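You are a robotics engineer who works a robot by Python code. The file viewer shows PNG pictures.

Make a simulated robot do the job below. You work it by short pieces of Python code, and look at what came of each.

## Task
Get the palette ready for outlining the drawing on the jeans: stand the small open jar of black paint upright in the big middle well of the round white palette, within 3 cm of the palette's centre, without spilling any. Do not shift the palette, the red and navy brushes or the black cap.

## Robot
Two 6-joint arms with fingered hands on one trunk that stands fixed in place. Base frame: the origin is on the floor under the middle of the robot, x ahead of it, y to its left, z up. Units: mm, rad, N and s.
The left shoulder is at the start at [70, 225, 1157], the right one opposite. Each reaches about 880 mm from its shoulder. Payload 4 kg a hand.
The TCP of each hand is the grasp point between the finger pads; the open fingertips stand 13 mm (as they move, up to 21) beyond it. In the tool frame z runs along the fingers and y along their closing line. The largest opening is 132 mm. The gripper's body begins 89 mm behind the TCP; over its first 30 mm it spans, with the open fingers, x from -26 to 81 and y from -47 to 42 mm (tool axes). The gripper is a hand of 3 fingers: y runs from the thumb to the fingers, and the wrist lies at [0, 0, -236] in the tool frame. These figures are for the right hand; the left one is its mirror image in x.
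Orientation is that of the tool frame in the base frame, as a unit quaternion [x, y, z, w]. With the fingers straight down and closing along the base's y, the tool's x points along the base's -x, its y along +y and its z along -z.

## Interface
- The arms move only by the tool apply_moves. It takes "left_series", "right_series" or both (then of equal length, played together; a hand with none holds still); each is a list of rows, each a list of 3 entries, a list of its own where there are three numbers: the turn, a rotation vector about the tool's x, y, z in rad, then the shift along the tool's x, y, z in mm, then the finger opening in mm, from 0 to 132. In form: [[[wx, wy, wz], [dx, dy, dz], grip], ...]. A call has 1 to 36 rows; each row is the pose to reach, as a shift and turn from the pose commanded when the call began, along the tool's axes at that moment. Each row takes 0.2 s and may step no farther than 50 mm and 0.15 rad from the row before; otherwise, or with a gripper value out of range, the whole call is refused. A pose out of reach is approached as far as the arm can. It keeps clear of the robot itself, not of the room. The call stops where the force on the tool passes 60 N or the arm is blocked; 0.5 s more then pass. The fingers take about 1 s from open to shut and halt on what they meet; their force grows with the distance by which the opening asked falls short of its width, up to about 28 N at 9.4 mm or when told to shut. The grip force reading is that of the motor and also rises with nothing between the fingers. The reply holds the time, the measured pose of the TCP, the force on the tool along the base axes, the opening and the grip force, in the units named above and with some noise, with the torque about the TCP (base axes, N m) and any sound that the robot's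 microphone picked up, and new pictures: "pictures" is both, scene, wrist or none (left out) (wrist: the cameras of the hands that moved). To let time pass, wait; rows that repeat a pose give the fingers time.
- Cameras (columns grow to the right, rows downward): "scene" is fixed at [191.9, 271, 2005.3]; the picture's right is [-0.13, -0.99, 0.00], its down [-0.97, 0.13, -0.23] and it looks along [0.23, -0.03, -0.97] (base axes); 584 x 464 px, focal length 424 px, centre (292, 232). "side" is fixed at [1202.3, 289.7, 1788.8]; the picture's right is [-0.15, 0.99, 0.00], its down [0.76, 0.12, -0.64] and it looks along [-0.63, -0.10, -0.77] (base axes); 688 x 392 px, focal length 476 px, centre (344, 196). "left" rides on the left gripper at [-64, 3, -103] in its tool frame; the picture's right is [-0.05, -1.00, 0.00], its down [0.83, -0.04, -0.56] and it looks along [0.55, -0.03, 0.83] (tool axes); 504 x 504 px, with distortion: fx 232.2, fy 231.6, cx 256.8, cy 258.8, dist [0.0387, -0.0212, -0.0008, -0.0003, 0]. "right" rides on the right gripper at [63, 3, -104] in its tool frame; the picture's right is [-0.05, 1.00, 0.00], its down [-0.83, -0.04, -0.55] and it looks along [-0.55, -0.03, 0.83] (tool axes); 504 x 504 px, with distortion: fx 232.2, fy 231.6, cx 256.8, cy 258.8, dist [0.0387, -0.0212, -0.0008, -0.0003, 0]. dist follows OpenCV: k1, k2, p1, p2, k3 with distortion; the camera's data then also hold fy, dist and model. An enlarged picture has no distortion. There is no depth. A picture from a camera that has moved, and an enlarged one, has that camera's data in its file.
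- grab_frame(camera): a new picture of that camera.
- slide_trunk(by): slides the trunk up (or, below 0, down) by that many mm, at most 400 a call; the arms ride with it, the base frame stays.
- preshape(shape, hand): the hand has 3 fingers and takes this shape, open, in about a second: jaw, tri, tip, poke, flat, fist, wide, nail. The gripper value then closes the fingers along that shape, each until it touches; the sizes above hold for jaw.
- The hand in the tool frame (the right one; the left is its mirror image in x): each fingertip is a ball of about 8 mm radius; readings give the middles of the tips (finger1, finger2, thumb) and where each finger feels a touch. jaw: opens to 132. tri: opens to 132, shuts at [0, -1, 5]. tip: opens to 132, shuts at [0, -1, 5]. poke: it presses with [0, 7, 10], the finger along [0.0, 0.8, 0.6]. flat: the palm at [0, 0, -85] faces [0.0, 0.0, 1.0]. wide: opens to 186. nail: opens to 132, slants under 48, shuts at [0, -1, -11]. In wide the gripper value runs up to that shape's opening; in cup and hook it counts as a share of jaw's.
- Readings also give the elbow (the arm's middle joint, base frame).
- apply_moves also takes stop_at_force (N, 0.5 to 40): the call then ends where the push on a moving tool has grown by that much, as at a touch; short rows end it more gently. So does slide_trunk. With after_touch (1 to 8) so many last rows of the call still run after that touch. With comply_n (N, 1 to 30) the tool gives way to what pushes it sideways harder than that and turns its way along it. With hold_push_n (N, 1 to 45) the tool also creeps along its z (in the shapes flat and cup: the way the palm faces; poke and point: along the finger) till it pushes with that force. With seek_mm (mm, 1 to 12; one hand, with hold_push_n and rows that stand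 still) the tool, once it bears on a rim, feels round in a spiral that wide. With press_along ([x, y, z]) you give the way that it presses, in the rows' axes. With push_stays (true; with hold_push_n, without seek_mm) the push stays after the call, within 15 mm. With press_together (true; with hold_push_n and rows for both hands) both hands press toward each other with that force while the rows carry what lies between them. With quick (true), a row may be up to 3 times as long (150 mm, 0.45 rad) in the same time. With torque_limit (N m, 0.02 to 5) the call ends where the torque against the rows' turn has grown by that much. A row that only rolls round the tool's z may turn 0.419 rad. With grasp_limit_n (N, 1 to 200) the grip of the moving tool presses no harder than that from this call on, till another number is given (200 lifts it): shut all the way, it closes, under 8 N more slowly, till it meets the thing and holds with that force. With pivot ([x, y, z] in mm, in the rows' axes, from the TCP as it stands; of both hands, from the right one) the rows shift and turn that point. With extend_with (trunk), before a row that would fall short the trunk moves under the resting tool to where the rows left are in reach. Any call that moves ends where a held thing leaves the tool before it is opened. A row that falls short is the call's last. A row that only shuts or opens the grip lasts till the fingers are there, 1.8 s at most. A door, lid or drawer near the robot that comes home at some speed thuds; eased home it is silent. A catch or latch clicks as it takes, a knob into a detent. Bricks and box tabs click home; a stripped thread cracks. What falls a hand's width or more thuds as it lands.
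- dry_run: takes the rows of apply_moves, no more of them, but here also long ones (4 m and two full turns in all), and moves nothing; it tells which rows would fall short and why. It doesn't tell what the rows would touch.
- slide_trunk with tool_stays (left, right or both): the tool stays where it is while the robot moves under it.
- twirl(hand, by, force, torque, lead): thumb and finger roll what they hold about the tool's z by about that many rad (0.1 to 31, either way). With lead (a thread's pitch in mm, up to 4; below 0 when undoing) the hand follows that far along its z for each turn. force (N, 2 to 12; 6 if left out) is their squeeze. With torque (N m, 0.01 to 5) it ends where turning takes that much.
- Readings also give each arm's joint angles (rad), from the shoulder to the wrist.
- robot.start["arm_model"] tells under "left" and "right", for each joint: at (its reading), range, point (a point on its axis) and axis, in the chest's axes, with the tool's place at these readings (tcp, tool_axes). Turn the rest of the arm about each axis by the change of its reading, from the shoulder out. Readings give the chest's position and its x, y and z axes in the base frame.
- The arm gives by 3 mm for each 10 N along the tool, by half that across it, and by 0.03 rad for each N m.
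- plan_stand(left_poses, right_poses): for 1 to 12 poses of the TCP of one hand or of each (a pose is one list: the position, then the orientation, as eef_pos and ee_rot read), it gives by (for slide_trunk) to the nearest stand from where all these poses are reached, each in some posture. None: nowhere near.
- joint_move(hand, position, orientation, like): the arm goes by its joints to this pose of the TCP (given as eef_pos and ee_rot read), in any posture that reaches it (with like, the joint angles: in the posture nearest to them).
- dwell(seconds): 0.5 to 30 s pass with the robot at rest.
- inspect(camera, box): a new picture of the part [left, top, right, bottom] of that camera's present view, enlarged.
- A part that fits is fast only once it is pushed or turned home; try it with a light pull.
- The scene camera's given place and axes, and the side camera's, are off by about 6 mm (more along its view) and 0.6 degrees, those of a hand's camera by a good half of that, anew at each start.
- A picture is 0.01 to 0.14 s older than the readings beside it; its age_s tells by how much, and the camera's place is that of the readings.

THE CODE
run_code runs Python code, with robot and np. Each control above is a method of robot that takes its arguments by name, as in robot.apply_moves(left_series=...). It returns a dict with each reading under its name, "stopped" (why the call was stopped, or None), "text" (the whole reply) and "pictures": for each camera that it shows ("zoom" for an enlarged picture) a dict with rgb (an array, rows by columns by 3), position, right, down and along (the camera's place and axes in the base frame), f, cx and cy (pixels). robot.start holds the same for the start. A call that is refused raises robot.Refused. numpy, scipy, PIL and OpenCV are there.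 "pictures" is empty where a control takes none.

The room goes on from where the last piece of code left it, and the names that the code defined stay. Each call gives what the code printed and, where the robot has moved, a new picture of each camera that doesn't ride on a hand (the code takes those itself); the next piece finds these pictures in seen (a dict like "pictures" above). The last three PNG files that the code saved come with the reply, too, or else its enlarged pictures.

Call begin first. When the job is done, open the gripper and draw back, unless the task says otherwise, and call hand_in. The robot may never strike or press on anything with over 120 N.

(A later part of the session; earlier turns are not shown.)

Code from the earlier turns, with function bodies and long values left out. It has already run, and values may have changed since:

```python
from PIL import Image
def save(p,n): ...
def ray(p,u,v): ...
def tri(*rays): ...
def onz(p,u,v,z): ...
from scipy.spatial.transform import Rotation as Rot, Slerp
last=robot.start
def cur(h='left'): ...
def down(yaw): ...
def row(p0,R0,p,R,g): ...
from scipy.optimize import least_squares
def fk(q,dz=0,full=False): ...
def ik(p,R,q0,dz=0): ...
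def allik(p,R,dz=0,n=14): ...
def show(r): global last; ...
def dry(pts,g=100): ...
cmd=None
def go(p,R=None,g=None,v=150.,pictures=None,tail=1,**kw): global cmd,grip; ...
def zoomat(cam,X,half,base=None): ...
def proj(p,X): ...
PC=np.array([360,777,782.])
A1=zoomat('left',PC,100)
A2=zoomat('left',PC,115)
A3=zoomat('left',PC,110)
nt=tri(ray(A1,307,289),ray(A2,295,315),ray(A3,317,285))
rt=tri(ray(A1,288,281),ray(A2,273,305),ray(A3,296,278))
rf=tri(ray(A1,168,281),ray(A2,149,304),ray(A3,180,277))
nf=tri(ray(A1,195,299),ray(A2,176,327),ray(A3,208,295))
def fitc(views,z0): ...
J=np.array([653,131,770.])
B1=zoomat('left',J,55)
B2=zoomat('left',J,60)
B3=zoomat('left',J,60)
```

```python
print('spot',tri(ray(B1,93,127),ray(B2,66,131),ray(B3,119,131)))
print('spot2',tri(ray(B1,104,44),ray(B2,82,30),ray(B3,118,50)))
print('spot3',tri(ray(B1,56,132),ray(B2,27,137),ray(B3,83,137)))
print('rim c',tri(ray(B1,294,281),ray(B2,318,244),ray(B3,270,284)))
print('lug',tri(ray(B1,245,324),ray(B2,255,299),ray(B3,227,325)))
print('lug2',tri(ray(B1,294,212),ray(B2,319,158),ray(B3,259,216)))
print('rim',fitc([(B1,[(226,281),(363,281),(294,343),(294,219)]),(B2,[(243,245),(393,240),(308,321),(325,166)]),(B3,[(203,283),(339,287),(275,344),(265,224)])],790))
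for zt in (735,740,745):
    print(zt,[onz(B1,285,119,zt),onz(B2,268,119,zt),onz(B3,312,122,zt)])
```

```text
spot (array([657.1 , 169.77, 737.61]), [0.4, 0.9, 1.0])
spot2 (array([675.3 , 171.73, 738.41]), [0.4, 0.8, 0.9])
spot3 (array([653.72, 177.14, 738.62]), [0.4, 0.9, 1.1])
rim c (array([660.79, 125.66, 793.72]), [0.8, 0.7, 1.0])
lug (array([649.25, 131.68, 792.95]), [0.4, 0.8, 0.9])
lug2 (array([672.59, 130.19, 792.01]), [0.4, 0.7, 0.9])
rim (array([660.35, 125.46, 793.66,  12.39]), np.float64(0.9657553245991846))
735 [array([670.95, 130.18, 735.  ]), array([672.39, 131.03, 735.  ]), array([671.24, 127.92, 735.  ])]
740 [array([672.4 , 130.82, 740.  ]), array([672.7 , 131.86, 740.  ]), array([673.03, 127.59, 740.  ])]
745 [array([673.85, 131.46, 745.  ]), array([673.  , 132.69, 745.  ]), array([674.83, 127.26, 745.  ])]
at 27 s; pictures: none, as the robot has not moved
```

```python
Rg=down(15)
JX=np.array([660.4,125.6,0])
G=JX-Rg.apply([0,1.4,0])
go([G[0],G[1],850],Rg,g=56,v=80,tail=3)
go([G[0],G[1],815],Rg,v=60,tail=3)
print(last['left_fingertips'])
C1=zoomat('left',[660,126,790],110);save(C1,'a.png')
p,R=cur()
print('rim proj',proj(C1,[660.4,125.6,793.6]),'tips',[proj(C1,p+R.apply(t)) for t in last['left_fingertips']])
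C2=zoomat('side',[653,131,810],45);save(C2,'b.png')
```

```text
t 28.7 stopped None pos [661.7, 123.1, 851.7] rot [-0.129, 0.992, 0.0, 0.001] F [-0.4, 0.7, 0.7] w 55.1 gf 0.1
  q [2.122, -0.206, 0.0, 1.091, 0.122, -1.002, 1.941] trunk [-630.0, 210.0]
t 30.4 stopped None pos [662.3, 123.8, 815.6] rot [-0.129, 0.992, -0.001, 0.001] F [0.4, 0.0, -0.1] w 55.1 gf 0.2
  q [2.049, -0.202, 0.0, 1.07, 0.108, -0.949, 1.948] trunk [-630.0, 210.0]
[[-11.6, 36.3, 5.1], [11.8, 36.0, 5.2], [-0.8, -35.1, 4.0]]
rim proj [254.24 256.63] tips [array([101.86, 232.82]), array([113.93, 320.07]), array([413.77, 291.58])]
at 30 s; pictures: scene, side, a.png, b.png
```

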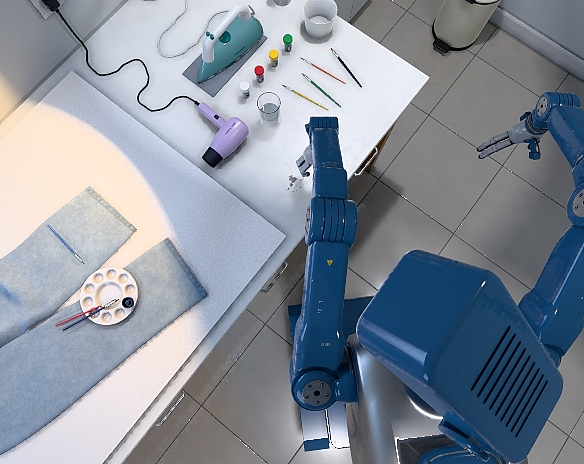

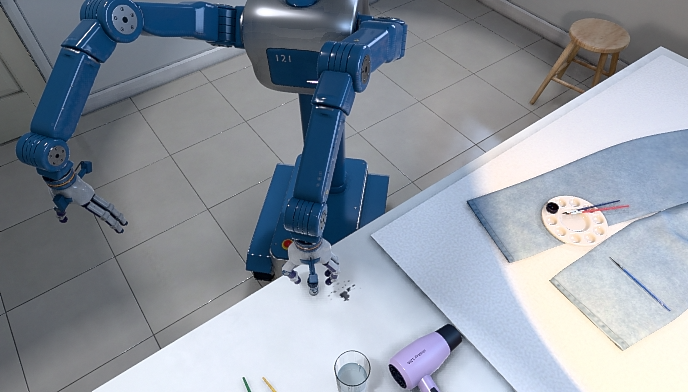

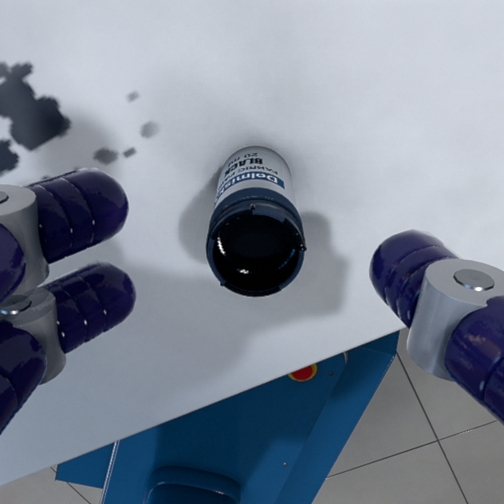

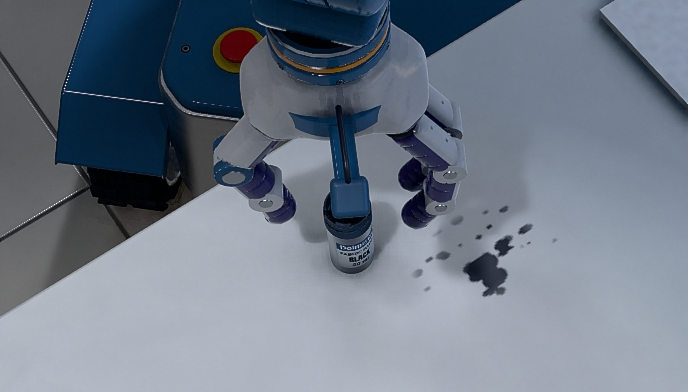

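```python
C1pose=cur();C1tips=np.array(last['left_fingertips'])
go([G[0],G[1],835],Rg,v=80)
Ds=[]
for y in (-45,-105,-165):
    go([G[0],G[1],835],down(y),tail=3)
    d=zoomat('left',[658,140,775],100);d['pose']=cur();Ds.append(d)
for a,n in zip(Ds,'abc'):
    save(a,n+'.png');print(proj(a,[660.4,125.6,793.6]),proj(a,[657.1 , 169.77, 737.61]),proj(a,[675.3 , 171.73, 738.41]))
```

```text
t 31.3 stopped None pos [659.6, 122.0, 835.6] rot [-0.129, 0.992, 0.0, 0.001] F [0.5, 0.1, 0.7] w 55.1 gf 0.0
  q [2.096, -0.208, 0.0, 1.093, 0.12, -0.974, 1.944] trunk [-630.0, 210.0]
t 35.4 stopped None pos [660.1, 122.2, 835.3] rot [0.382, 0.924, -0.001, 0.0] F [0.2, 0.8, -0.2] w 55.1 gf 0.0
  q [2.091, -0.206, 0.0, 1.082, 0.119, -0.984, 0.901] trunk [-630.0, 210.0]
t 39.5 stopped None pos [661.0, 123.3, 836.2] rot [0.794, 0.608, 0.001, 0.003] F [0.7, -0.1, 0.6] w 55.1 gf 0.0
  q [2.098, -0.204, 0.0, 1.094, 0.124, -0.972, -0.154] trunk [-630.0, 210.0]
t 43.6 stopped None pos [660.5, 124.2, 834.9] rot [0.991, 0.131, 0.002, 0.002] F [-0.5, 0.7, -0.4] w 55.1 gf 0.0
  q [2.094, -0.204, 0.0, 1.091, 0.12, -0.974, -1.196] trunk [-630.0, 210.0]
[281.75 242.11] [200.39 258.84] [160.29 229.43]
[237.02 233.87] [268.36 277.84] [223.4  291.74]
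[205.64 271.43] [326.66 233.81] [311.04 281.44]
at 44 s; pictures: scene, side, a.png, b.png, c.png
```

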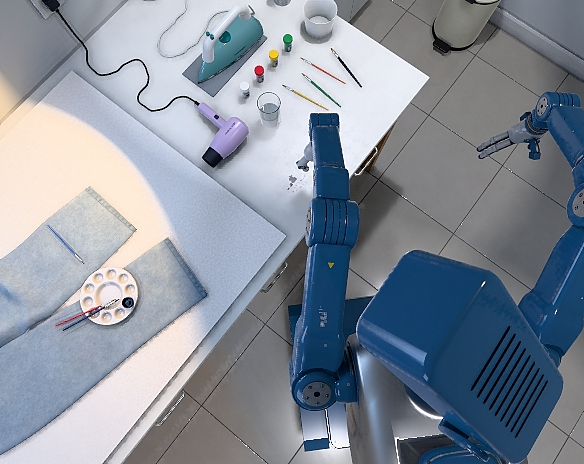

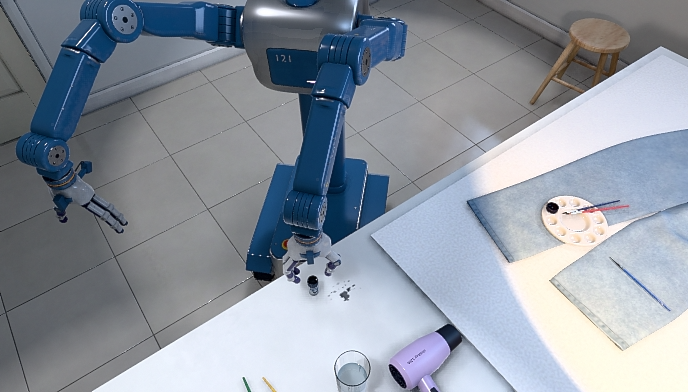

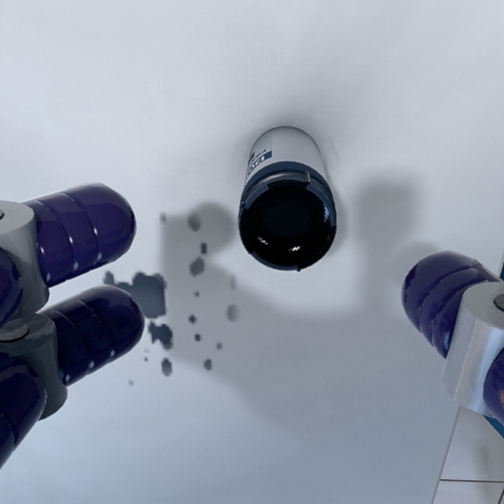

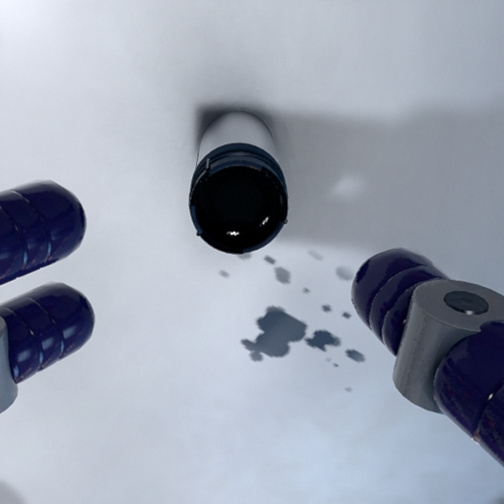

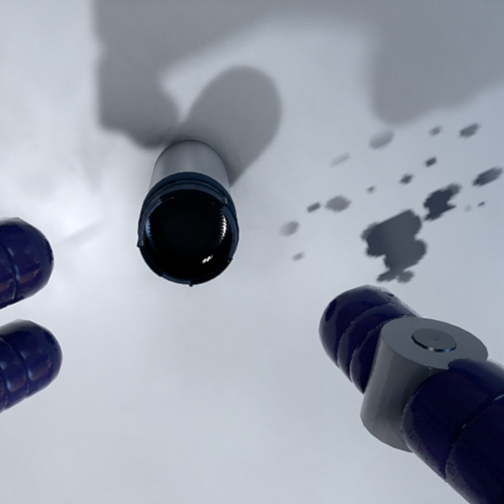

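```python
views=[B1,B2,B3,C1]+Ds
obs={'rim':[(294,281),(318,244),(270,284),(256,253),(287,226),(239,209),(188,238)],
's1':[(93,127),(66,131),(119,131),(129,152),(204,248),(269,260),(314,207)],
's2':[(104,44),(82,30),(118,50),(133,96),(163,218),(224,274),(298,257)],
's3':[(56,132),(27,137),(83,137),(106,156),(197,266),(283,275),(338,203)]}
def corr(p,c):
    Mx=np.array([p['right'],p['down'],p['along']]).T
    M2=Mx@Rot.from_rotvec(c[3:6]).as_matrix()
    q=dict(p);q['position']=np.array(p['position'])+Mx@c[:3];q['right'],q['down'],q['along']=M2.T
    return q
def res(x,usetips):
    c=x[:6];out=list(c[:3]/4*0.6)+list(c[3:]/0.007*0.6)
    for k,(nm,uv) in enumerate(obs.items()):
        X=x[6+3*k:9+3*k]
        for p,o in zip(views,uv):
            q=corr(p,c);out+=list((proj(q,X)-o)/p['f']*np.linalg.norm(X-p['position']))
    if usetips:
        q=corr(C1,c)
        for t,o in zip(C1tips,[(95,203),(103,294),(404,264)]):
            X=C1pose[0]+C1pose[1].apply(t);out+=list((proj(q,X)-o)/C1['f']*125)
    return np.array(out)
x0=np.r_[np.zeros(6),660,125,793,657,170,738,675,172,738,654,177,738]
for ut in (0,1):
    s=least_squares(res,x0,args=(ut,));print(s.x[:3],np.degrees(s.x[3:6]),s.x[6:].reshape(-1,3),np.sqrt(np.mean(s.fun**2)),s.fun[-6:])
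    if ut==0: cal0=s.x[:6].copy()
cal=s.x[:6].copy();sol=s.x.copy()
```

```text
[ 1.93  6.22 -0.08] [ 0.23 -0.09  0.8 ] [[657.4  122.46 797.12]
 [654.39 166.18 740.55]
 [672.63 167.89 741.32]
 [650.71 173.68 740.31]] 0.5642592368198588 [ 0.96  0.3  -0.5  -0.99  0.35  0.93]
[ 2.16  7.34 -0.91] [ 0.33 -0.1   0.65] [[657.38 122.42 798.76]
 [654.29 166.11 742.06]
 [672.5  167.85 742.83]
 [650.6  173.58 741.82]] 0.5661502073271136 [-0.39  0.59  0.93  0.25 -0.04 -0.47]
at 44 s; pictures: none, as the robot has not moved
```

```python
a1,a2,a3=[corr(a,cal) for a in (A1,A2,A3)]
nt=tri(ray(a1,307,289),ray(a2,295,315),ray(a3,317,285));print('navy tip',nt)
rt=tri(ray(a1,288,281),ray(a2,273,305),ray(a3,296,278));print('red tip',rt)
rf=tri(ray(a1,168,281),ray(a2,149,304),ray(a3,180,277));print('red ferrule',rf)
print('cap',tri(ray(a1,351,343),ray(a2,337,374),ray(a3,362,337)))
print('well rim',fitc([(a1,[(135,220),(346,220),(238,118),(240,320)]),(a2,[(114,235),(344,215),(235,96),(220,358)]),(a3,[(140,205),(348,225),(235,122),(255,314)])],780))
print('well floor',fitc([(a1,[(167,215),(314,215),(240,147)]),(a2,[(146,230),(307,215),(232,141)]),(a3,[(178,205),(322,220),(242,151)])],770))
JX=np.array([657.4,122.4,0]);G=JX-Rg.apply([0,1.4,0])
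go([G[0],G[1],835],down(-75))
go([G[0],G[1],835],Rg)
go([G[0],G[1],812],Rg,v=50)
go([G[0],G[1],781],Rg,v=25,tail=3,stop_at_force=4)
E1=corr(zoomat('left',[657,122,785],110),cal);save(E1,'a.png')
print(G,proj(E1,[657.4,122.4,798.6]))
save(zoomat('side',[653,131,790],40),'b.png')
```

```text
navy tip (array([340.44, 746.48, 771.13]), [0.3, 0.5, 0.7])
red tip (array([341.18, 755.47, 770.66]), [0.9, 0.4, 0.7])
red ferrule (array([328.02, 801.29, 772.13]), [0.4, 0.5, 0.9])
cap (array([325.91, 722.75, 779.01]), [0.5, 0.2, 0.5])
well rim (array([355.34, 779.07, 766.84,  41.17]), np.float64(1.0486974074021163))
well floor (array([355.55, 779.01, 761.28,  29.46]), np.float64(0.7220588152503638))
t 48.9 stopped None pos [657.6, 122.3, 836.4] rot [0.609, 0.793, 0.001, 0.0] F [-0.2, 0.0, 0.9] w 55.1 gf 0.1
  q [2.101, -0.215, 0.0, 1.103, 0.122, -0.972, 0.379] trunk [-630.0, 210.0]
t 54.5 stopped None pos [659.5, 120.9, 837.2] rot [-0.129, 0.992, -0.001, 0.002] F [-0.6, -0.1, -0.9] w 55.1 gf 0.1
  q [2.105, -0.215, 0.0, 1.108, 0.127, -0.965, 1.944] trunk [-630.0, 210.0]
t 55.7 stopped None pos [658.4, 120.2, 812.7] rot [-0.129, 0.992, -0.001, 0.002] F [-0.2, -0.7, -0.8] w 55.1 gf 0.0
  q [2.058, -0.213, 0.0, 1.096, 0.119, -0.932, 1.95] trunk [-630.0, 210.0]
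t 58.4 stopped None pos [659.2, 120.7, 782.3] rot [-0.129, 0.992, -0.001, 0.002] F [-0.1, -0.7, 0.5] w 55.1 gf 0.0
  q [1.99, -0.209, 0.0, 1.068, 0.103, -0.89, 1.958] trunk [-630.0, 210.0]
[657.76 121.05   0.  ] [242.23 254.29]
at 58 s; pictures: scene, side, a.png, b.png
```

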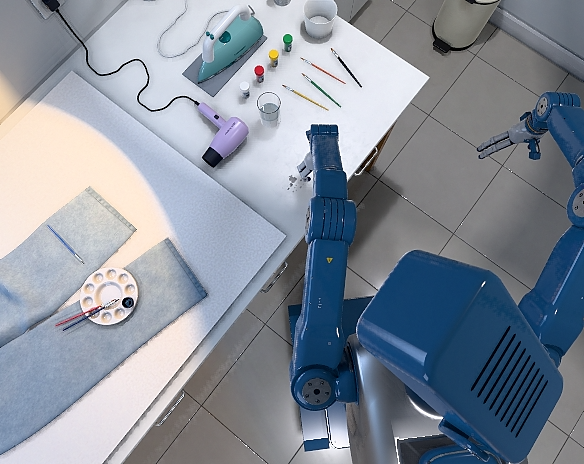

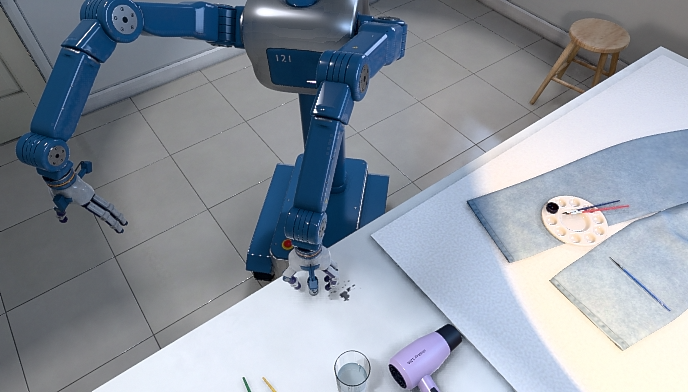

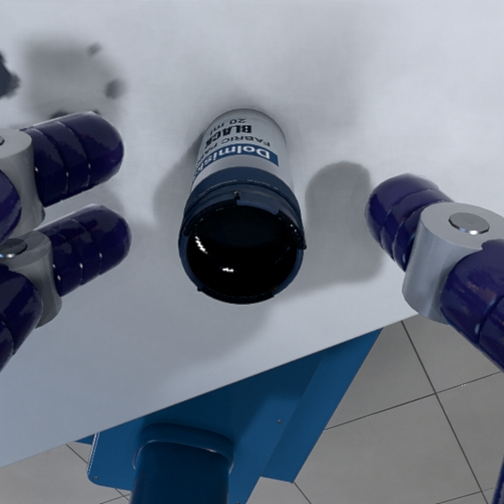

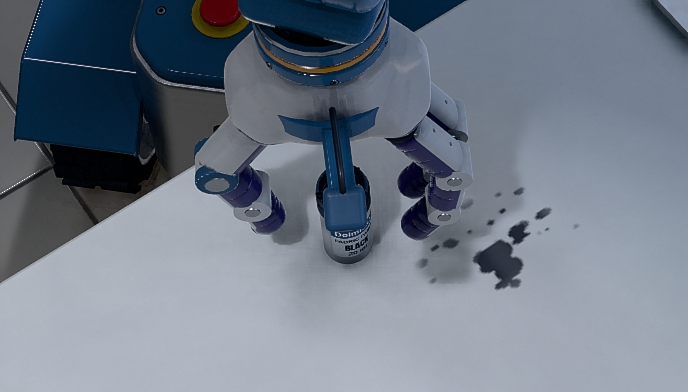

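```python
go([G[0]-1.0,G[1],780],Rg,g=38,v=20,tail=4)
print(last['left_fingertips'])
p,R=cur();print('jar in tool',R.inv().apply(np.array([657.4,122.4,798.6])-p))
z=[[0,0,0],[0,0,0]]
r=robot.apply_moves(left_series=[z+[g] for g in (34,30,26,22,18,14,10,0,0,0)],grasp_limit_n=7);show(r);grip=0
print(r['text'])
E2=corr(zoomat('left',[657,122,785],110),cal);save(E2,'a.png')
print(proj(E2,[657.4,122.4,798.6]))
save(zoomat('side',[653,131,790],40),'b.png')
```

```text
t 60.4 stopped None pos [657.4, 120.8, 782.2] rot [-0.129, 0.992, -0.001, 0.002] F [1.0, -0.4, 0.3] w 37.1 gf 0.1
  q [1.991, -0.209, 0.0, 1.075, 0.105, -0.887, 1.958] trunk [-630.0, 210.0]
[[-11.4, 27.9, 5.2], [12.2, 26.8, 5.4], [-0.6, -27.9, 4.1]]
jar in tool [ -0.47   1.51 -16.4 ]
t 63.9 stopped None pos [657.4, 120.8, 782.1] rot [-0.129, 0.992, -0.001, 0.002] F [1.3, -0.1, -1.0] w 20.0 gf 6.8
  q [1.991, -0.209, 0.0, 1.075, 0.105, -0.887, 1.958] trunk [-630.0, 210.0]
clock: 63.9
left_eef_pos: [657.4, 120.8, 782.1]
left_ee_rot: [-0.129, 0.992, -0.001, 0.002]
left_wrist_force: [1.3, -0.1, -1.0]
left_mean force: [0.1, -0.05, 0.0]
left_torque: [0.02, 0.02, -0.02]
left_width: 20.0
left_grip_force: 6.8
left_shape: jaw
left_fingertips: [[-12.4, 17.0, 4.1], [11.7, 18.1, 5.8], [0.4, -15.5, 2.5]]
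left_touch: [[-8.0, 12.2, 4.1], [6.8, 12.6, 4.8], [1.6, -8.5, 3.3]]
left_joint angles: [1.991, -0.209, 0.0, 1.075, 0.105, -0.887, 1.958]
left_elbow: [371.9, 156.1, 1200.8]
right_eef_pos: [625.7, -421.4, 877.9]
right_ee_rot: [-0.006, 1.0, 0.002, 0.001]
right_wrist_force: [0.4, 0.0, -0.5]
right_mean force: [0.09, -0.02, -0.02]
right_torque: [-0.01, -0.01, 0.03]
right_width: 132.1
right_grip_force: 0.1
right_shape: jaw
right_fingertips: [[12.4, 73.6, 4.7], [-12.3, 74.0, 4.5], [0.0, -75.0, 3.5]]
right_joint angles: [2.232, 0.424, 0.0, 1.147, -0.284, -1.04, -1.782]
right_elbow: [319.8, -360.5, 1260.0]
left joints allow a turn about the tool's z of: [4.887, -1.047]
trunk travel left (down, up): [-630.0, 210.0]
chest position: [21.6, -0.0, 1099.6]
chest axes: [[0.9998, 0.0, -0.0193], [0.0, 1.0, 0.0], [0.0193, 0.0, 0.9998]]
[242.12 252.9 ]
at 64 s; pictures: scene, side, a.png, b.png
```

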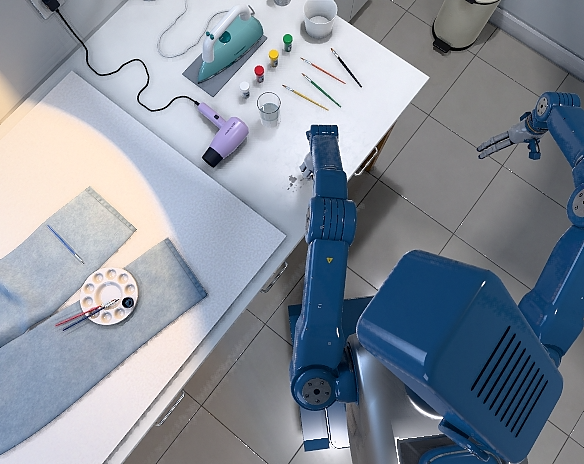

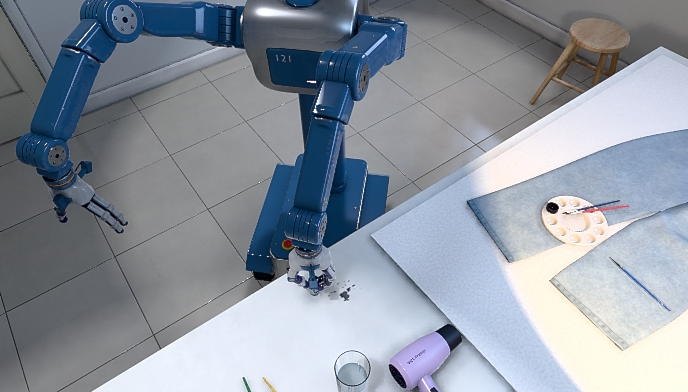

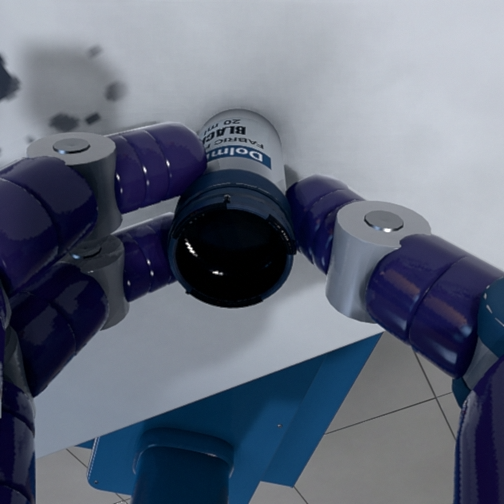

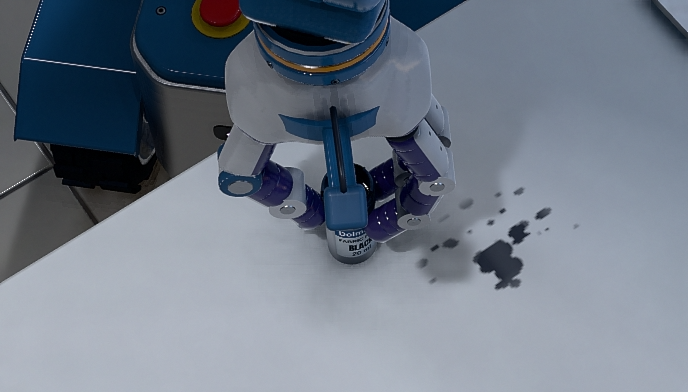

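```python
pg=cmd[0].copy()
go(pg+[0,0,15],v=20,tail=2)
F1=corr(zoomat('left',cur()[0]+[0,0,3],110),cal);save(F1,'a.png')
print(last['left_fingertips'],last.get('left_touch'))
go(pg+[0,0,90],v=50,tail=3)
F2=corr(zoomat('left',cur()[0]+[0,0,3],110),cal);F2pose=cur();save(F2,'b.png')
print(last['left_fingertips'],last.get('left_touch'),last.get('left_mean force'))
save(zoomat('side',cur()[0]+[-4,9,0],40),'c.png')
```

```text
t 65.7 stopped None pos [657.5, 119.9, 796.7] rot [-0.129, 0.992, -0.001, 0.002] F [0.0, 0.4, -0.7] w 18.8 gf 7.2
  q [2.026, -0.211, 0.0, 1.093, 0.113, -0.904, 1.953] trunk [-630.0, 210.0]
[[-11.7, 16.5, 5.3], [11.7, 18.1, 5.8], [0.4, -15.5, 2.5]] [[-7.9, 11.5, 5.2], [8.0, 13.5, 5.5], [-0.1, -9.1, 3.0]]
t 69.0 stopped None pos [655.4, 119.3, 871.1] rot [-0.129, 0.992, -0.001, 0.002] F [0.0, 0.0, 0.8] w 18.8 gf 7.0
  q [2.175, -0.216, 0.0, 1.126, 0.14, -1.018, 1.939] trunk [-630.0, 210.0]
[[-11.7, 16.5, 5.3], [11.7, 18.1, 5.8], [0.4, -15.5, 2.5]] [[-8.1, 11.9, 5.1], [8.1, 13.3, 5.6], [-0.6, -9.1, 2.9]] [-0.08, -0.14, -0.47]
at 69 s; pictures: scene, side, a.png, b.png, c.png
```

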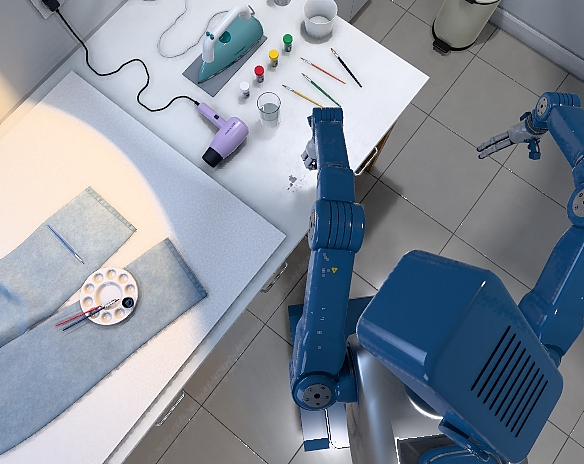

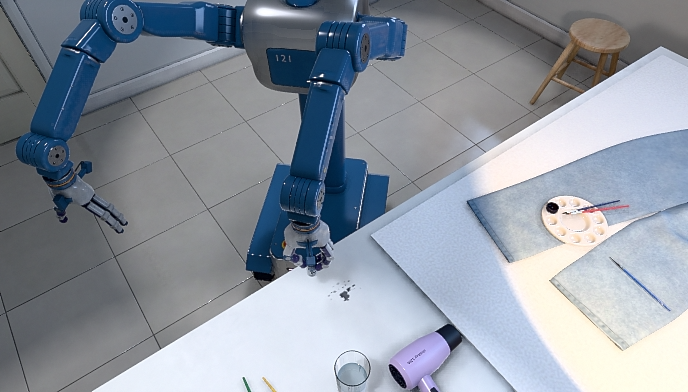

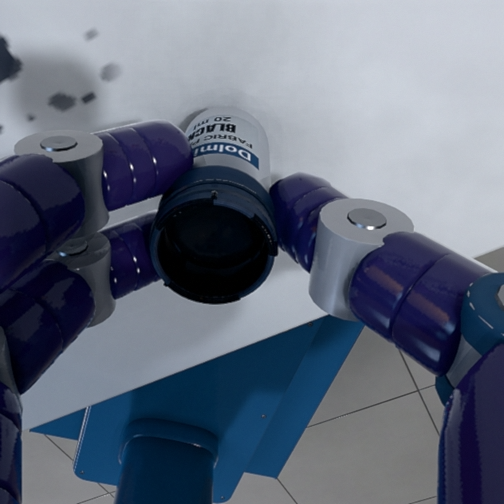

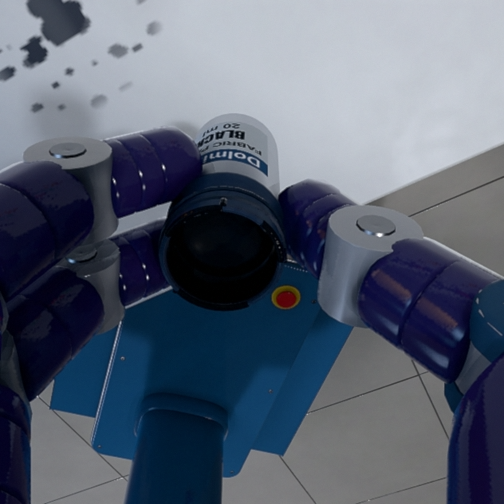

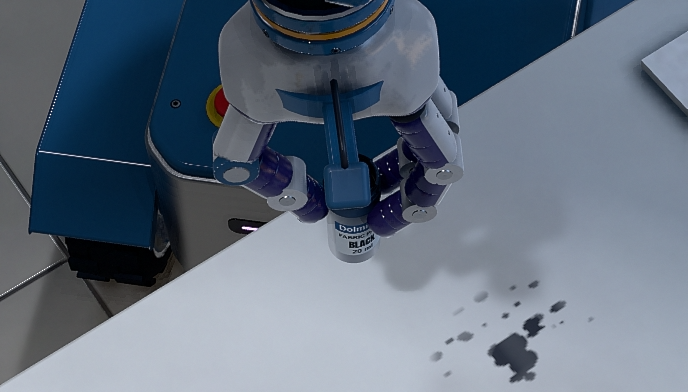

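```python
H1=corr(zoomat('left',cur()[0]+[0,0,0],45),cal);H1pose=cur()
im=(255*(H1['rgb']/255.)**0.55).astype(np.uint8)
Image.fromarray(im).resize((1008,1008),Image.LANCZOS).save('a.png')
import cv2
def overlay(p,pose,top,bot,name,r1=12.5,r2=12.5,s=2):
    im=(255*(p['rgb']/255.)**0.55).astype(np.uint8)
    im=cv2.resize(im,None,fx=s,fy=s,interpolation=cv2.INTER_CUBIC)
    ax=np.array(bot,float)-top;ax/=np.linalg.norm(ax)
    e1=np.cross([0,1,0],ax);e1/=np.linalg.norm(e1);e2=np.cross(ax,e1)
    for c,r,col in ((top,r1,(255,0,0)),(bot,r2,(0,255,0))):
        for t in np.linspace(0,6.283,48):
            X=pose[0]+pose[1].apply(np.array(c)+r*(np.cos(t)*e1+np.sin(t)*e2))
            u,v=proj(p,X);cv2.circle(im,(int(u*s),int(v*s)),2,col,-1)
    Image.fromarray(im).save(name)
def tool_on(p,pose,u,v,z):
    o,d=ray(p,u,v);o=pose[1].inv().apply(o-pose[0]);d=pose[1].inv().apply(d)
    return o+d*(z-o[2])/d[2]
print(tool_on(F2,F2pose,222,258,-16.4),tool_on(F2,F2pose,238,113,39.7))
E1pose=(np.array([659.2,120.7,782.3]),Rot.from_quat([-0.129,0.992,-0.001,0.002]))
print(tool_on(E1,E1pose,243,253,-16.4),tool_on(E1,E1pose,242,108,39.7))
overlay(H1,H1pose,np.array([0,4.5,-16.4]),np.array([0,1.5,39.7]),'b.png')
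```

```text
[  0.77   4.49 -16.4 ] [-11.55   2.25  39.7 ]
[  0.87   1.92 -16.4 ] [-10.74   3.34  39.7 ]
at 71 s; pictures: a.png, b.png
```

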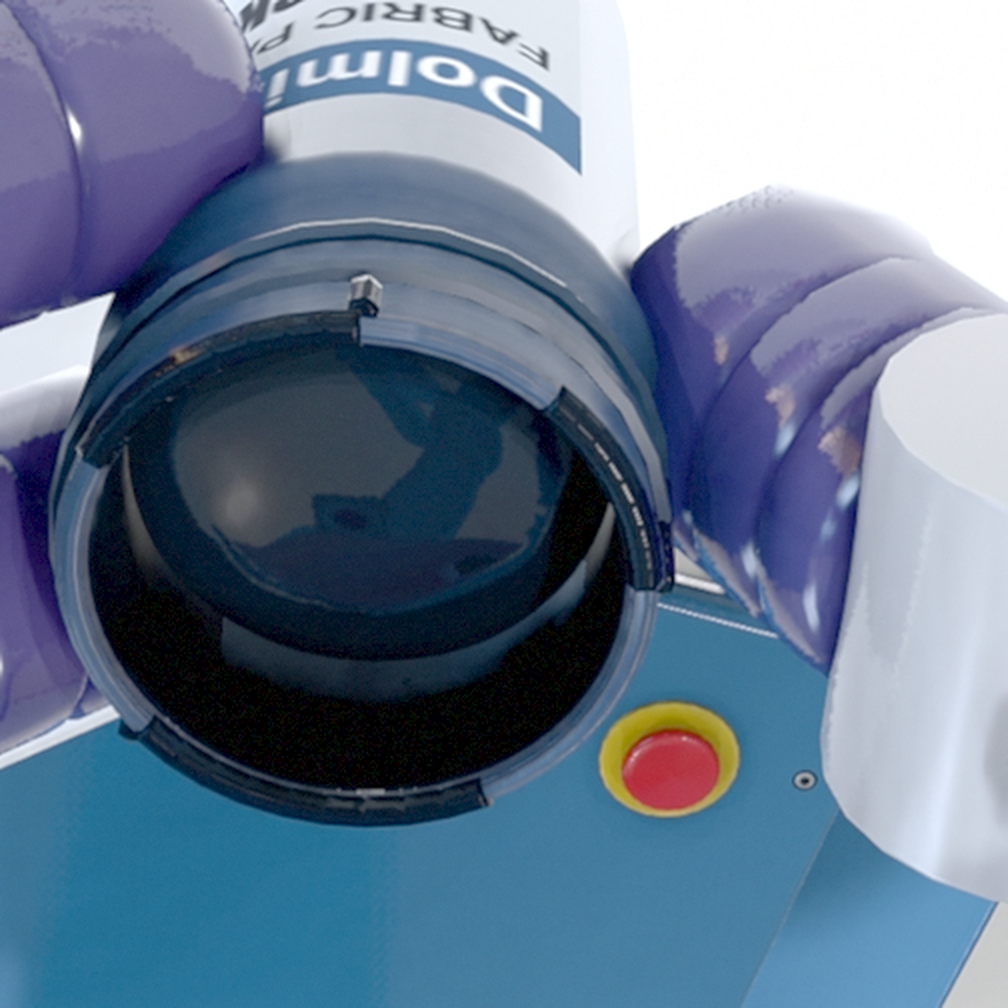

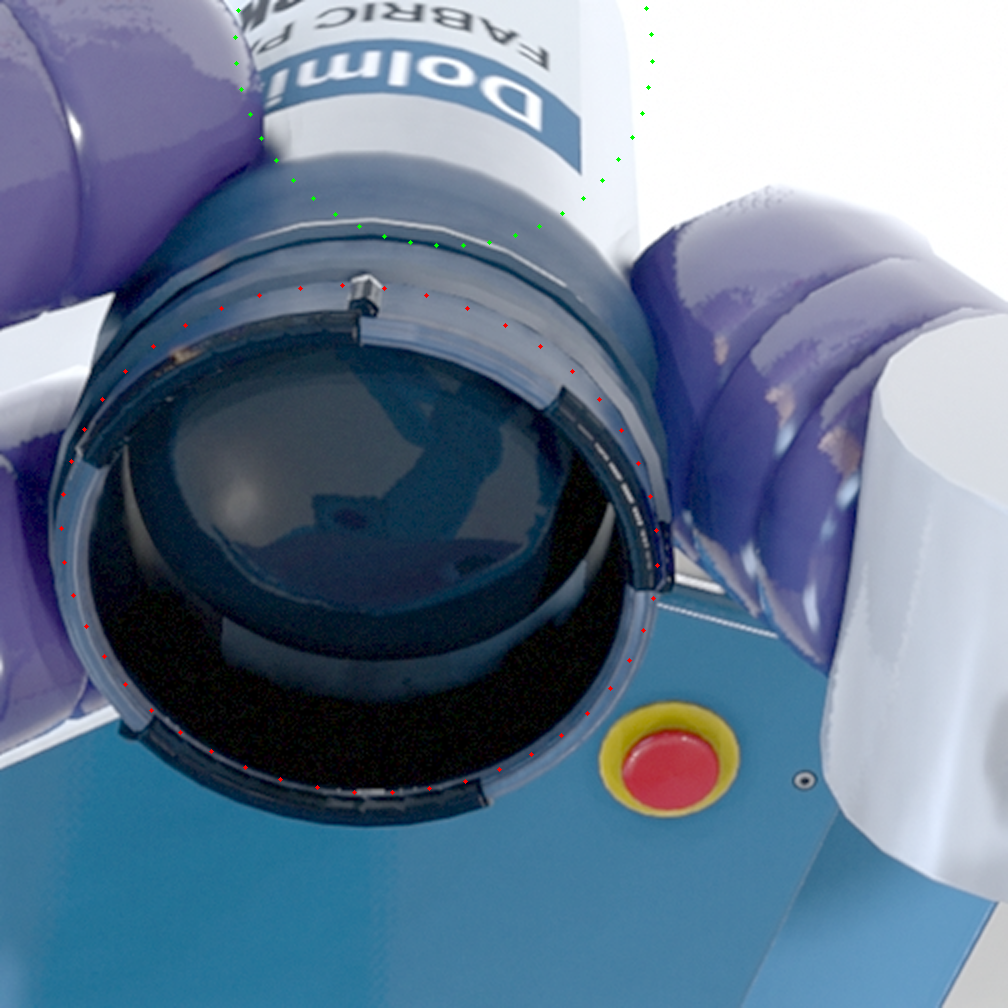

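```python
Rp=Rg*Rot.from_rotvec([-0.055,0,0])
go([650,135,872],Rp,v=40)
go([540,470,872],Rp,v=120,tail=2)
print(last['left_fingertips'],last.get('left_touch'))
base_t=np.array([0.3,1.4,39.7])
T=np.array([363.1,781.2,0])
def tcp_for(zb): return np.array([T[0],T[1],zb])-Rp.apply(base_t)
print(tcp_for(830))
if last['stopped'] is None and last['left_width']>15:
    go(tcp_for(830),Rp,v=110,tail=3)
    print(last['left_fingertips'],last.get('left_touch'))
K1=corr(zoomat('left',[355,779,790],120),cal);K1pose=cur();save(K1,'a.png')
print(proj(K1,[340.44,746.48,771.13]),proj(K1,[341.18,755.47,770.66]),proj(K1,[328.02,801.29,772.13]))
save(robot.inspect(camera='side',box=[530,160,640,260])['pictures']['zoom'],'b.png')
```

```text
t 71.6 stopped None pos [649.3, 134.5, 874.3] rot [-0.131, 0.991, 0.024, -0.001] F [-0.5, -0.2, -0.4] w 18.8 gf 7.6
  q [2.192, -0.215, 0.0, 1.15, 0.087, -1.03, 1.963] trunk [-630.0, 210.0]
t 76.9 stopped None pos [541.4, 469.1, 871.7] rot [-0.127, 0.992, 0.026, 0.0] F [0.6, 0.0, -0.3] w 18.6 gf 6.4
  q [2.478, 0.674, 0.0, 1.506, -0.707, -0.942, 1.815] trunk [-630.0, 210.0]
[[-11.7, 16.5, 5.3], [11.7, 18.1, 5.8], [0.4, -15.5, 2.5]] [[-8.6, 12.4, 5.2], [7.9, 12.0, 4.5], [-0.3, -8.6, 2.6]]
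[364.32 777.82 869.56]
t 83.4 stopped None pos [368.0, 777.7, 868.6] rot [-0.129, 0.991, 0.021, -0.008] F [-0.2, -0.1, -0.6] w 18.6 gf 7.1
  q [2.644, 1.312, 0.0, 0.817, -1.077, -1.347, 1.096] trunk [-630.0, 210.0]
[[-11.7, 16.5, 5.3], [11.7, 18.1, 5.8], [0.4, -15.5, 2.5]] [[-8.0, 11.8, 4.9], [8.0, 13.1, 4.7], [0.4, -9.1, 2.7]]
[308.36 272.12] [289.98 264.43] [183.04 262.03]
at 83 s; pictures: scene, side, a.png, b.png
```

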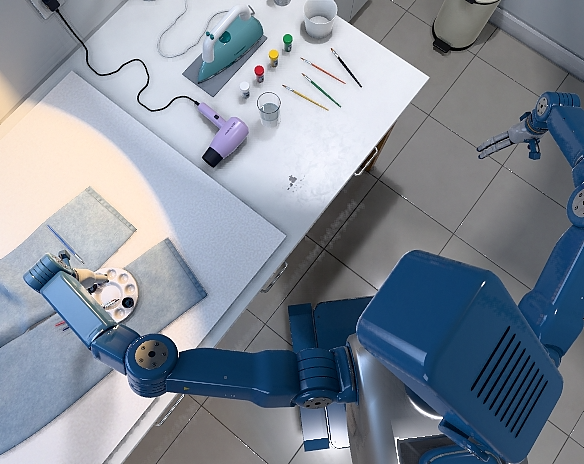

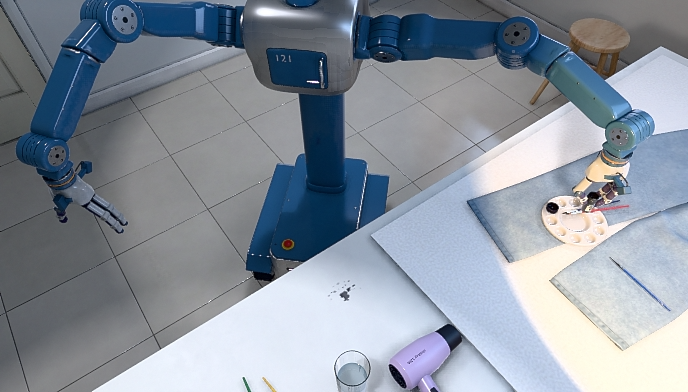

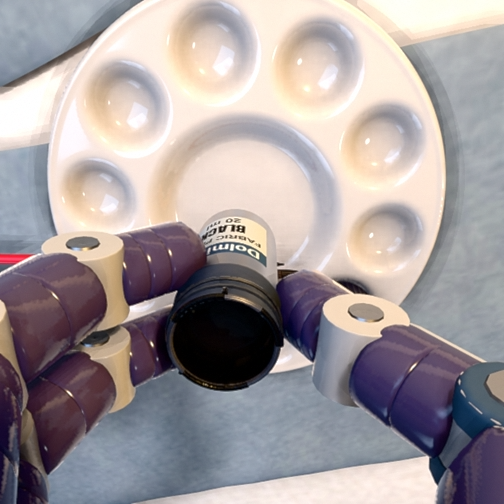

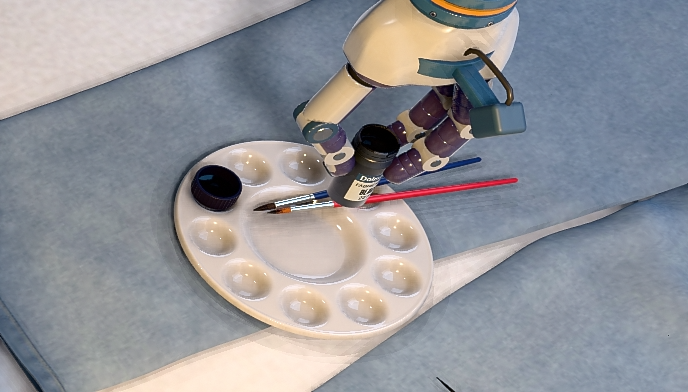

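```python
def jarbase():
    p,R=cur();return p+R.apply(base_t)
def jaraxis():
    p,R=cur();return R.apply([-0.012,-0.055,1])
print(cmd is None,jarbase(),jaraxis())
go(tcp_for(783),Rp,v=40,tail=3)
print(jarbase(),jaraxis(),last.get('left_mean force'))
K2=corr(zoomat('left',[358,779,775],120),cal);K2pose=cur()
def draw(p,circles,name,s=2):
    im=cv2.resize(p['rgb'],None,fx=s,fy=s,interpolation=cv2.INTER_CUBIC)
    for c,r,col in circles:
        for t in np.linspace(0,6.283,60):
            u,v=proj(p,np.array(c)+r*np.array([np.cos(t),np.sin(t),0]));cv2.circle(im,(int(u*s),int(v*s)),2,col,-1)
    Image.fromarray(im).save(name)
jb=jarbase()
draw(K2,[([355.4,779,766.8],41.2,(255,0,0)),([355.5,779,760],29.5,(0,0,255)),(jb,12.5,(0,255,0)),([jb[0],jb[1],759],12.5,(255,0,255))],'a.png')
save(robot.inspect(camera='side',box=[535,175,625,250])['pictures']['zoom'],'b.png')
save(robot.inspect(camera='scene',box=[65,255,155,335])['pictures']['zoom'],'c.png')
```

```text
False [366.51 780.55 829.  ] [ 0.   -0.01 -1.  ]
t 86.1 stopped None pos [366.3, 777.0, 821.3] rot [-0.127, 0.992, 0.019, -0.005] F [0.3, 0.5, -0.1] w 18.6 gf 7.3
  q [2.457, 1.304, 0.0, 0.812, -0.932, -1.218, 1.059] trunk [-630.0, 210.0]
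[365.07 779.72 781.69] [ 0.01 -0.01 -1.  ] [-0.08, 0.2, -0.3]
at 86 s; pictures: scene, side, a.png, b.png, c.png
```

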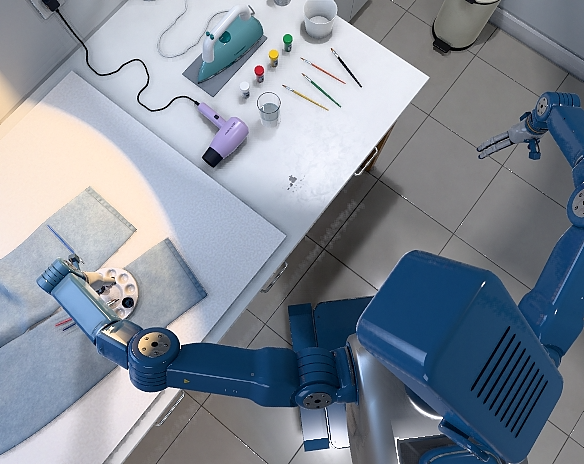

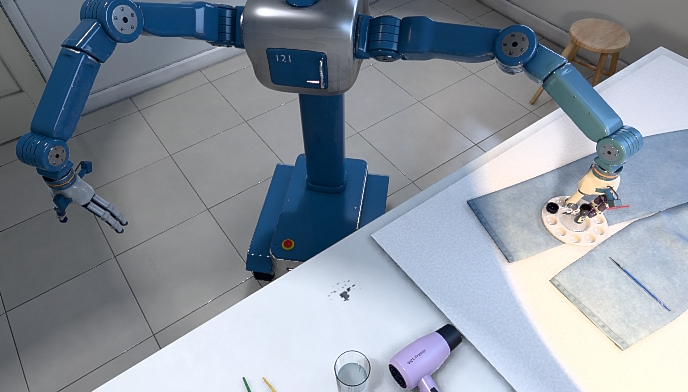

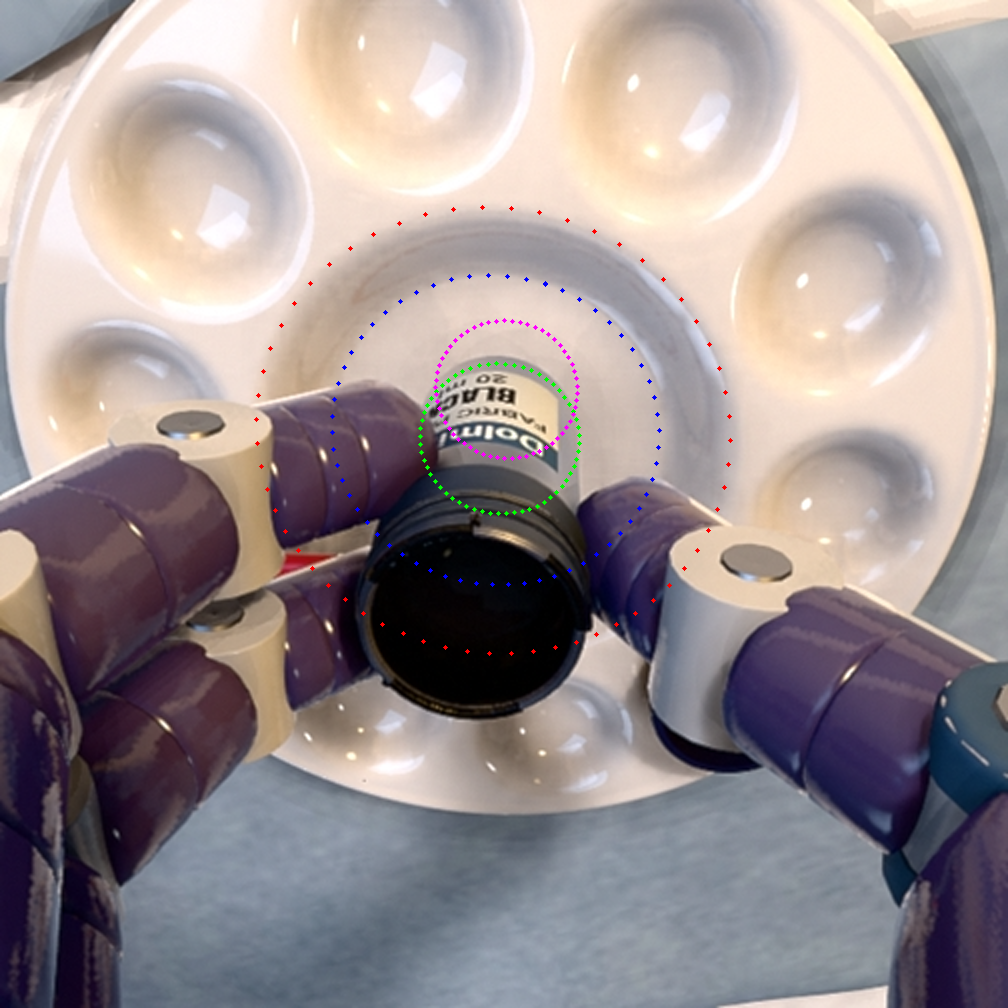

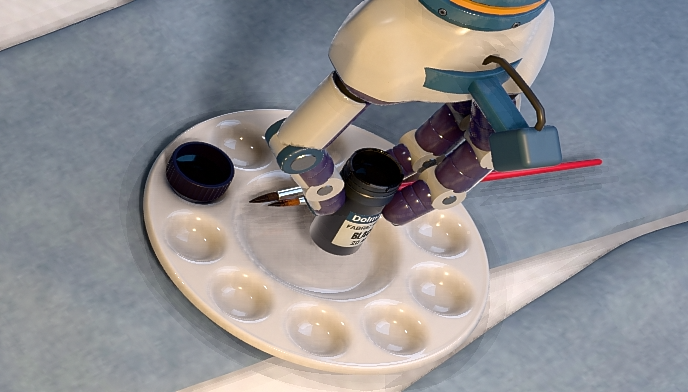

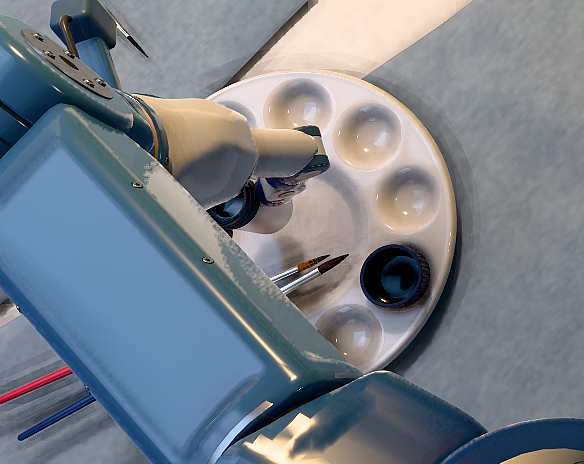

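```python
T=np.array([361.5,782.0,0])
go(tcp_for(769),Rp,v=15,tail=2,stop_at_force=2)
print(jarbase(),jaraxis(),last.get('left_mean force'))
if last['stopped'] is None:
    p0,R0=cmd
    rows=[row(p0,R0,p0+[0,0,-0.7*k],R0,0) for k in range(1,29)]
    r=robot.apply_moves(left_series=rows,stop_at_force=1.5);show(r);cmd=None
    print(jarbase(),jaraxis())
    r=robot.dwell(seconds=1);show(r);print(r.get('left_mean force'),r['left_fingertips'],r.get('left_touch'),r['left_torque'])
K3=corr(zoomat('left',[358,779,770],120),cal)
jb=jarbase()
draw(K3,[([355.4,779,766.8],41.2,(255,0,0)),(jb,12.5,(0,255,0))],'a.png')
save(robot.inspect(camera='side',box=[535,175,625,250])['pictures']['zoom'],'b.png')
save(robot.inspect(camera='scene',box=[65,255,155,335])['pictures']['zoom'],'c.png')
```

```text
t 88.3 stopped None pos [364.9, 777.9, 802.9] rot [-0.127, 0.992, 0.019, -0.005] F [-0.5, -0.1, -0.8] w 18.6 gf 7.0
  q [2.372, 1.292, 0.0, 0.796, -0.855, -1.173, 1.031] trunk [-630.0, 210.0]
!! off ips: [[12.4, 73.6, 4.7], [-12.3, 74.0, 4.5], [0.0, -75.0, 3.5]]
right_joint angles: [2.232, 0.424, 0.0, 1.147, -0.284, -1.042, -1.782]
right_elbow: [318.7, -356.8, 1257.4]
left joints allow a turn about the tool's z of: [4.014, -1.92]
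trunk travel left (down, up): [-630.0, 210.0]
chest position: [21.5, 0.2, 1099.6]
chest axes: [[0.9998, 0.0, -0.0192], [0.0, 1.0, -0.0001], [0.0192, 0.0001, 0.9998]]
[363.67 780.62 763.29] [ 0.01 -0.01 -1.  ] [-0.09, -0.31, -0.54]
Traceback (most recent call last):
  File "code22", line 6, in <module>
    p0,R0=cmd
    ^^^^^
TypeError: cannot unpack non-iterable NoneType object
at 88 s; pictures: scene, side
```

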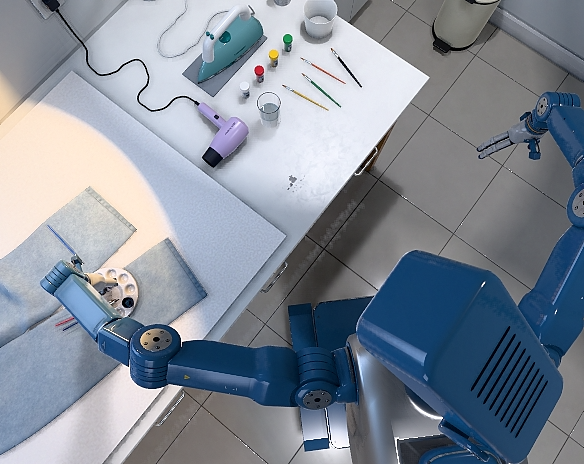

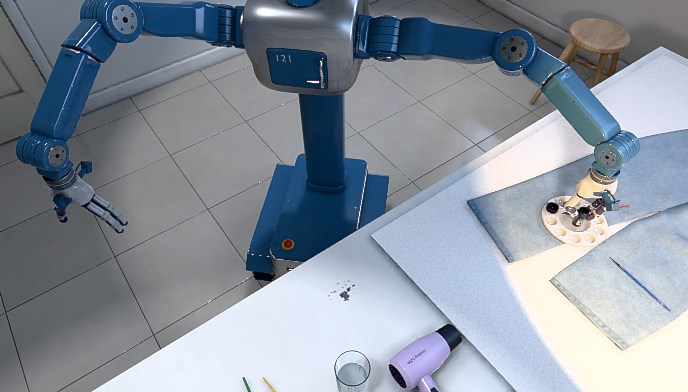

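```python
r=robot.dwell(seconds=1.5);show(r);print(r.get('left_mean force'),r['left_fingertips'],r.get('left_touch'),r['left_torque'])
print(jarbase(),jaraxis())
K3=corr(zoomat('left',[358,779,770],120),cal)
jb=jarbase()
draw(K3,[([355.4,779,766.8],41.2,(255,0,0)),(jb,12.5,(0,255,0))],'a.png')
save(robot.inspect(camera='side',box=[535,175,625,250])['pictures']['zoom'],'b.png')
save(robot.inspect(camera='scene',box=[65,255,155,335])['pictures']['zoom'],'c.png')
```

```text
t 89.8 stopped None pos [364.9, 777.9, 803.0] rot [-0.127, 0.992, 0.019, -0.005] F [-0.3, 0.3, 0.6] w 18.6 gf 6.7
  q [2.372, 1.292, 0.0, 0.796, -0.857, -1.173, 1.031] trunk [-630.0, 210.0]
[-0.16, 0.13, -0.27] [[-11.7, 16.5, 5.3], [11.7, 18.1, 5.8], [0.4, -15.5, 2.5]] [[-7.4, 12.4, 4.2], [8.0, 13.1, 5.5], [-0.7, -9.3, 2.8]] [0.02, 0.01, 0.01]
[363.67 780.62 763.39] [ 0.01 -0.01 -1.  ]
at 90 s; pictures: scene, side, a.png, b.png, c.png
```

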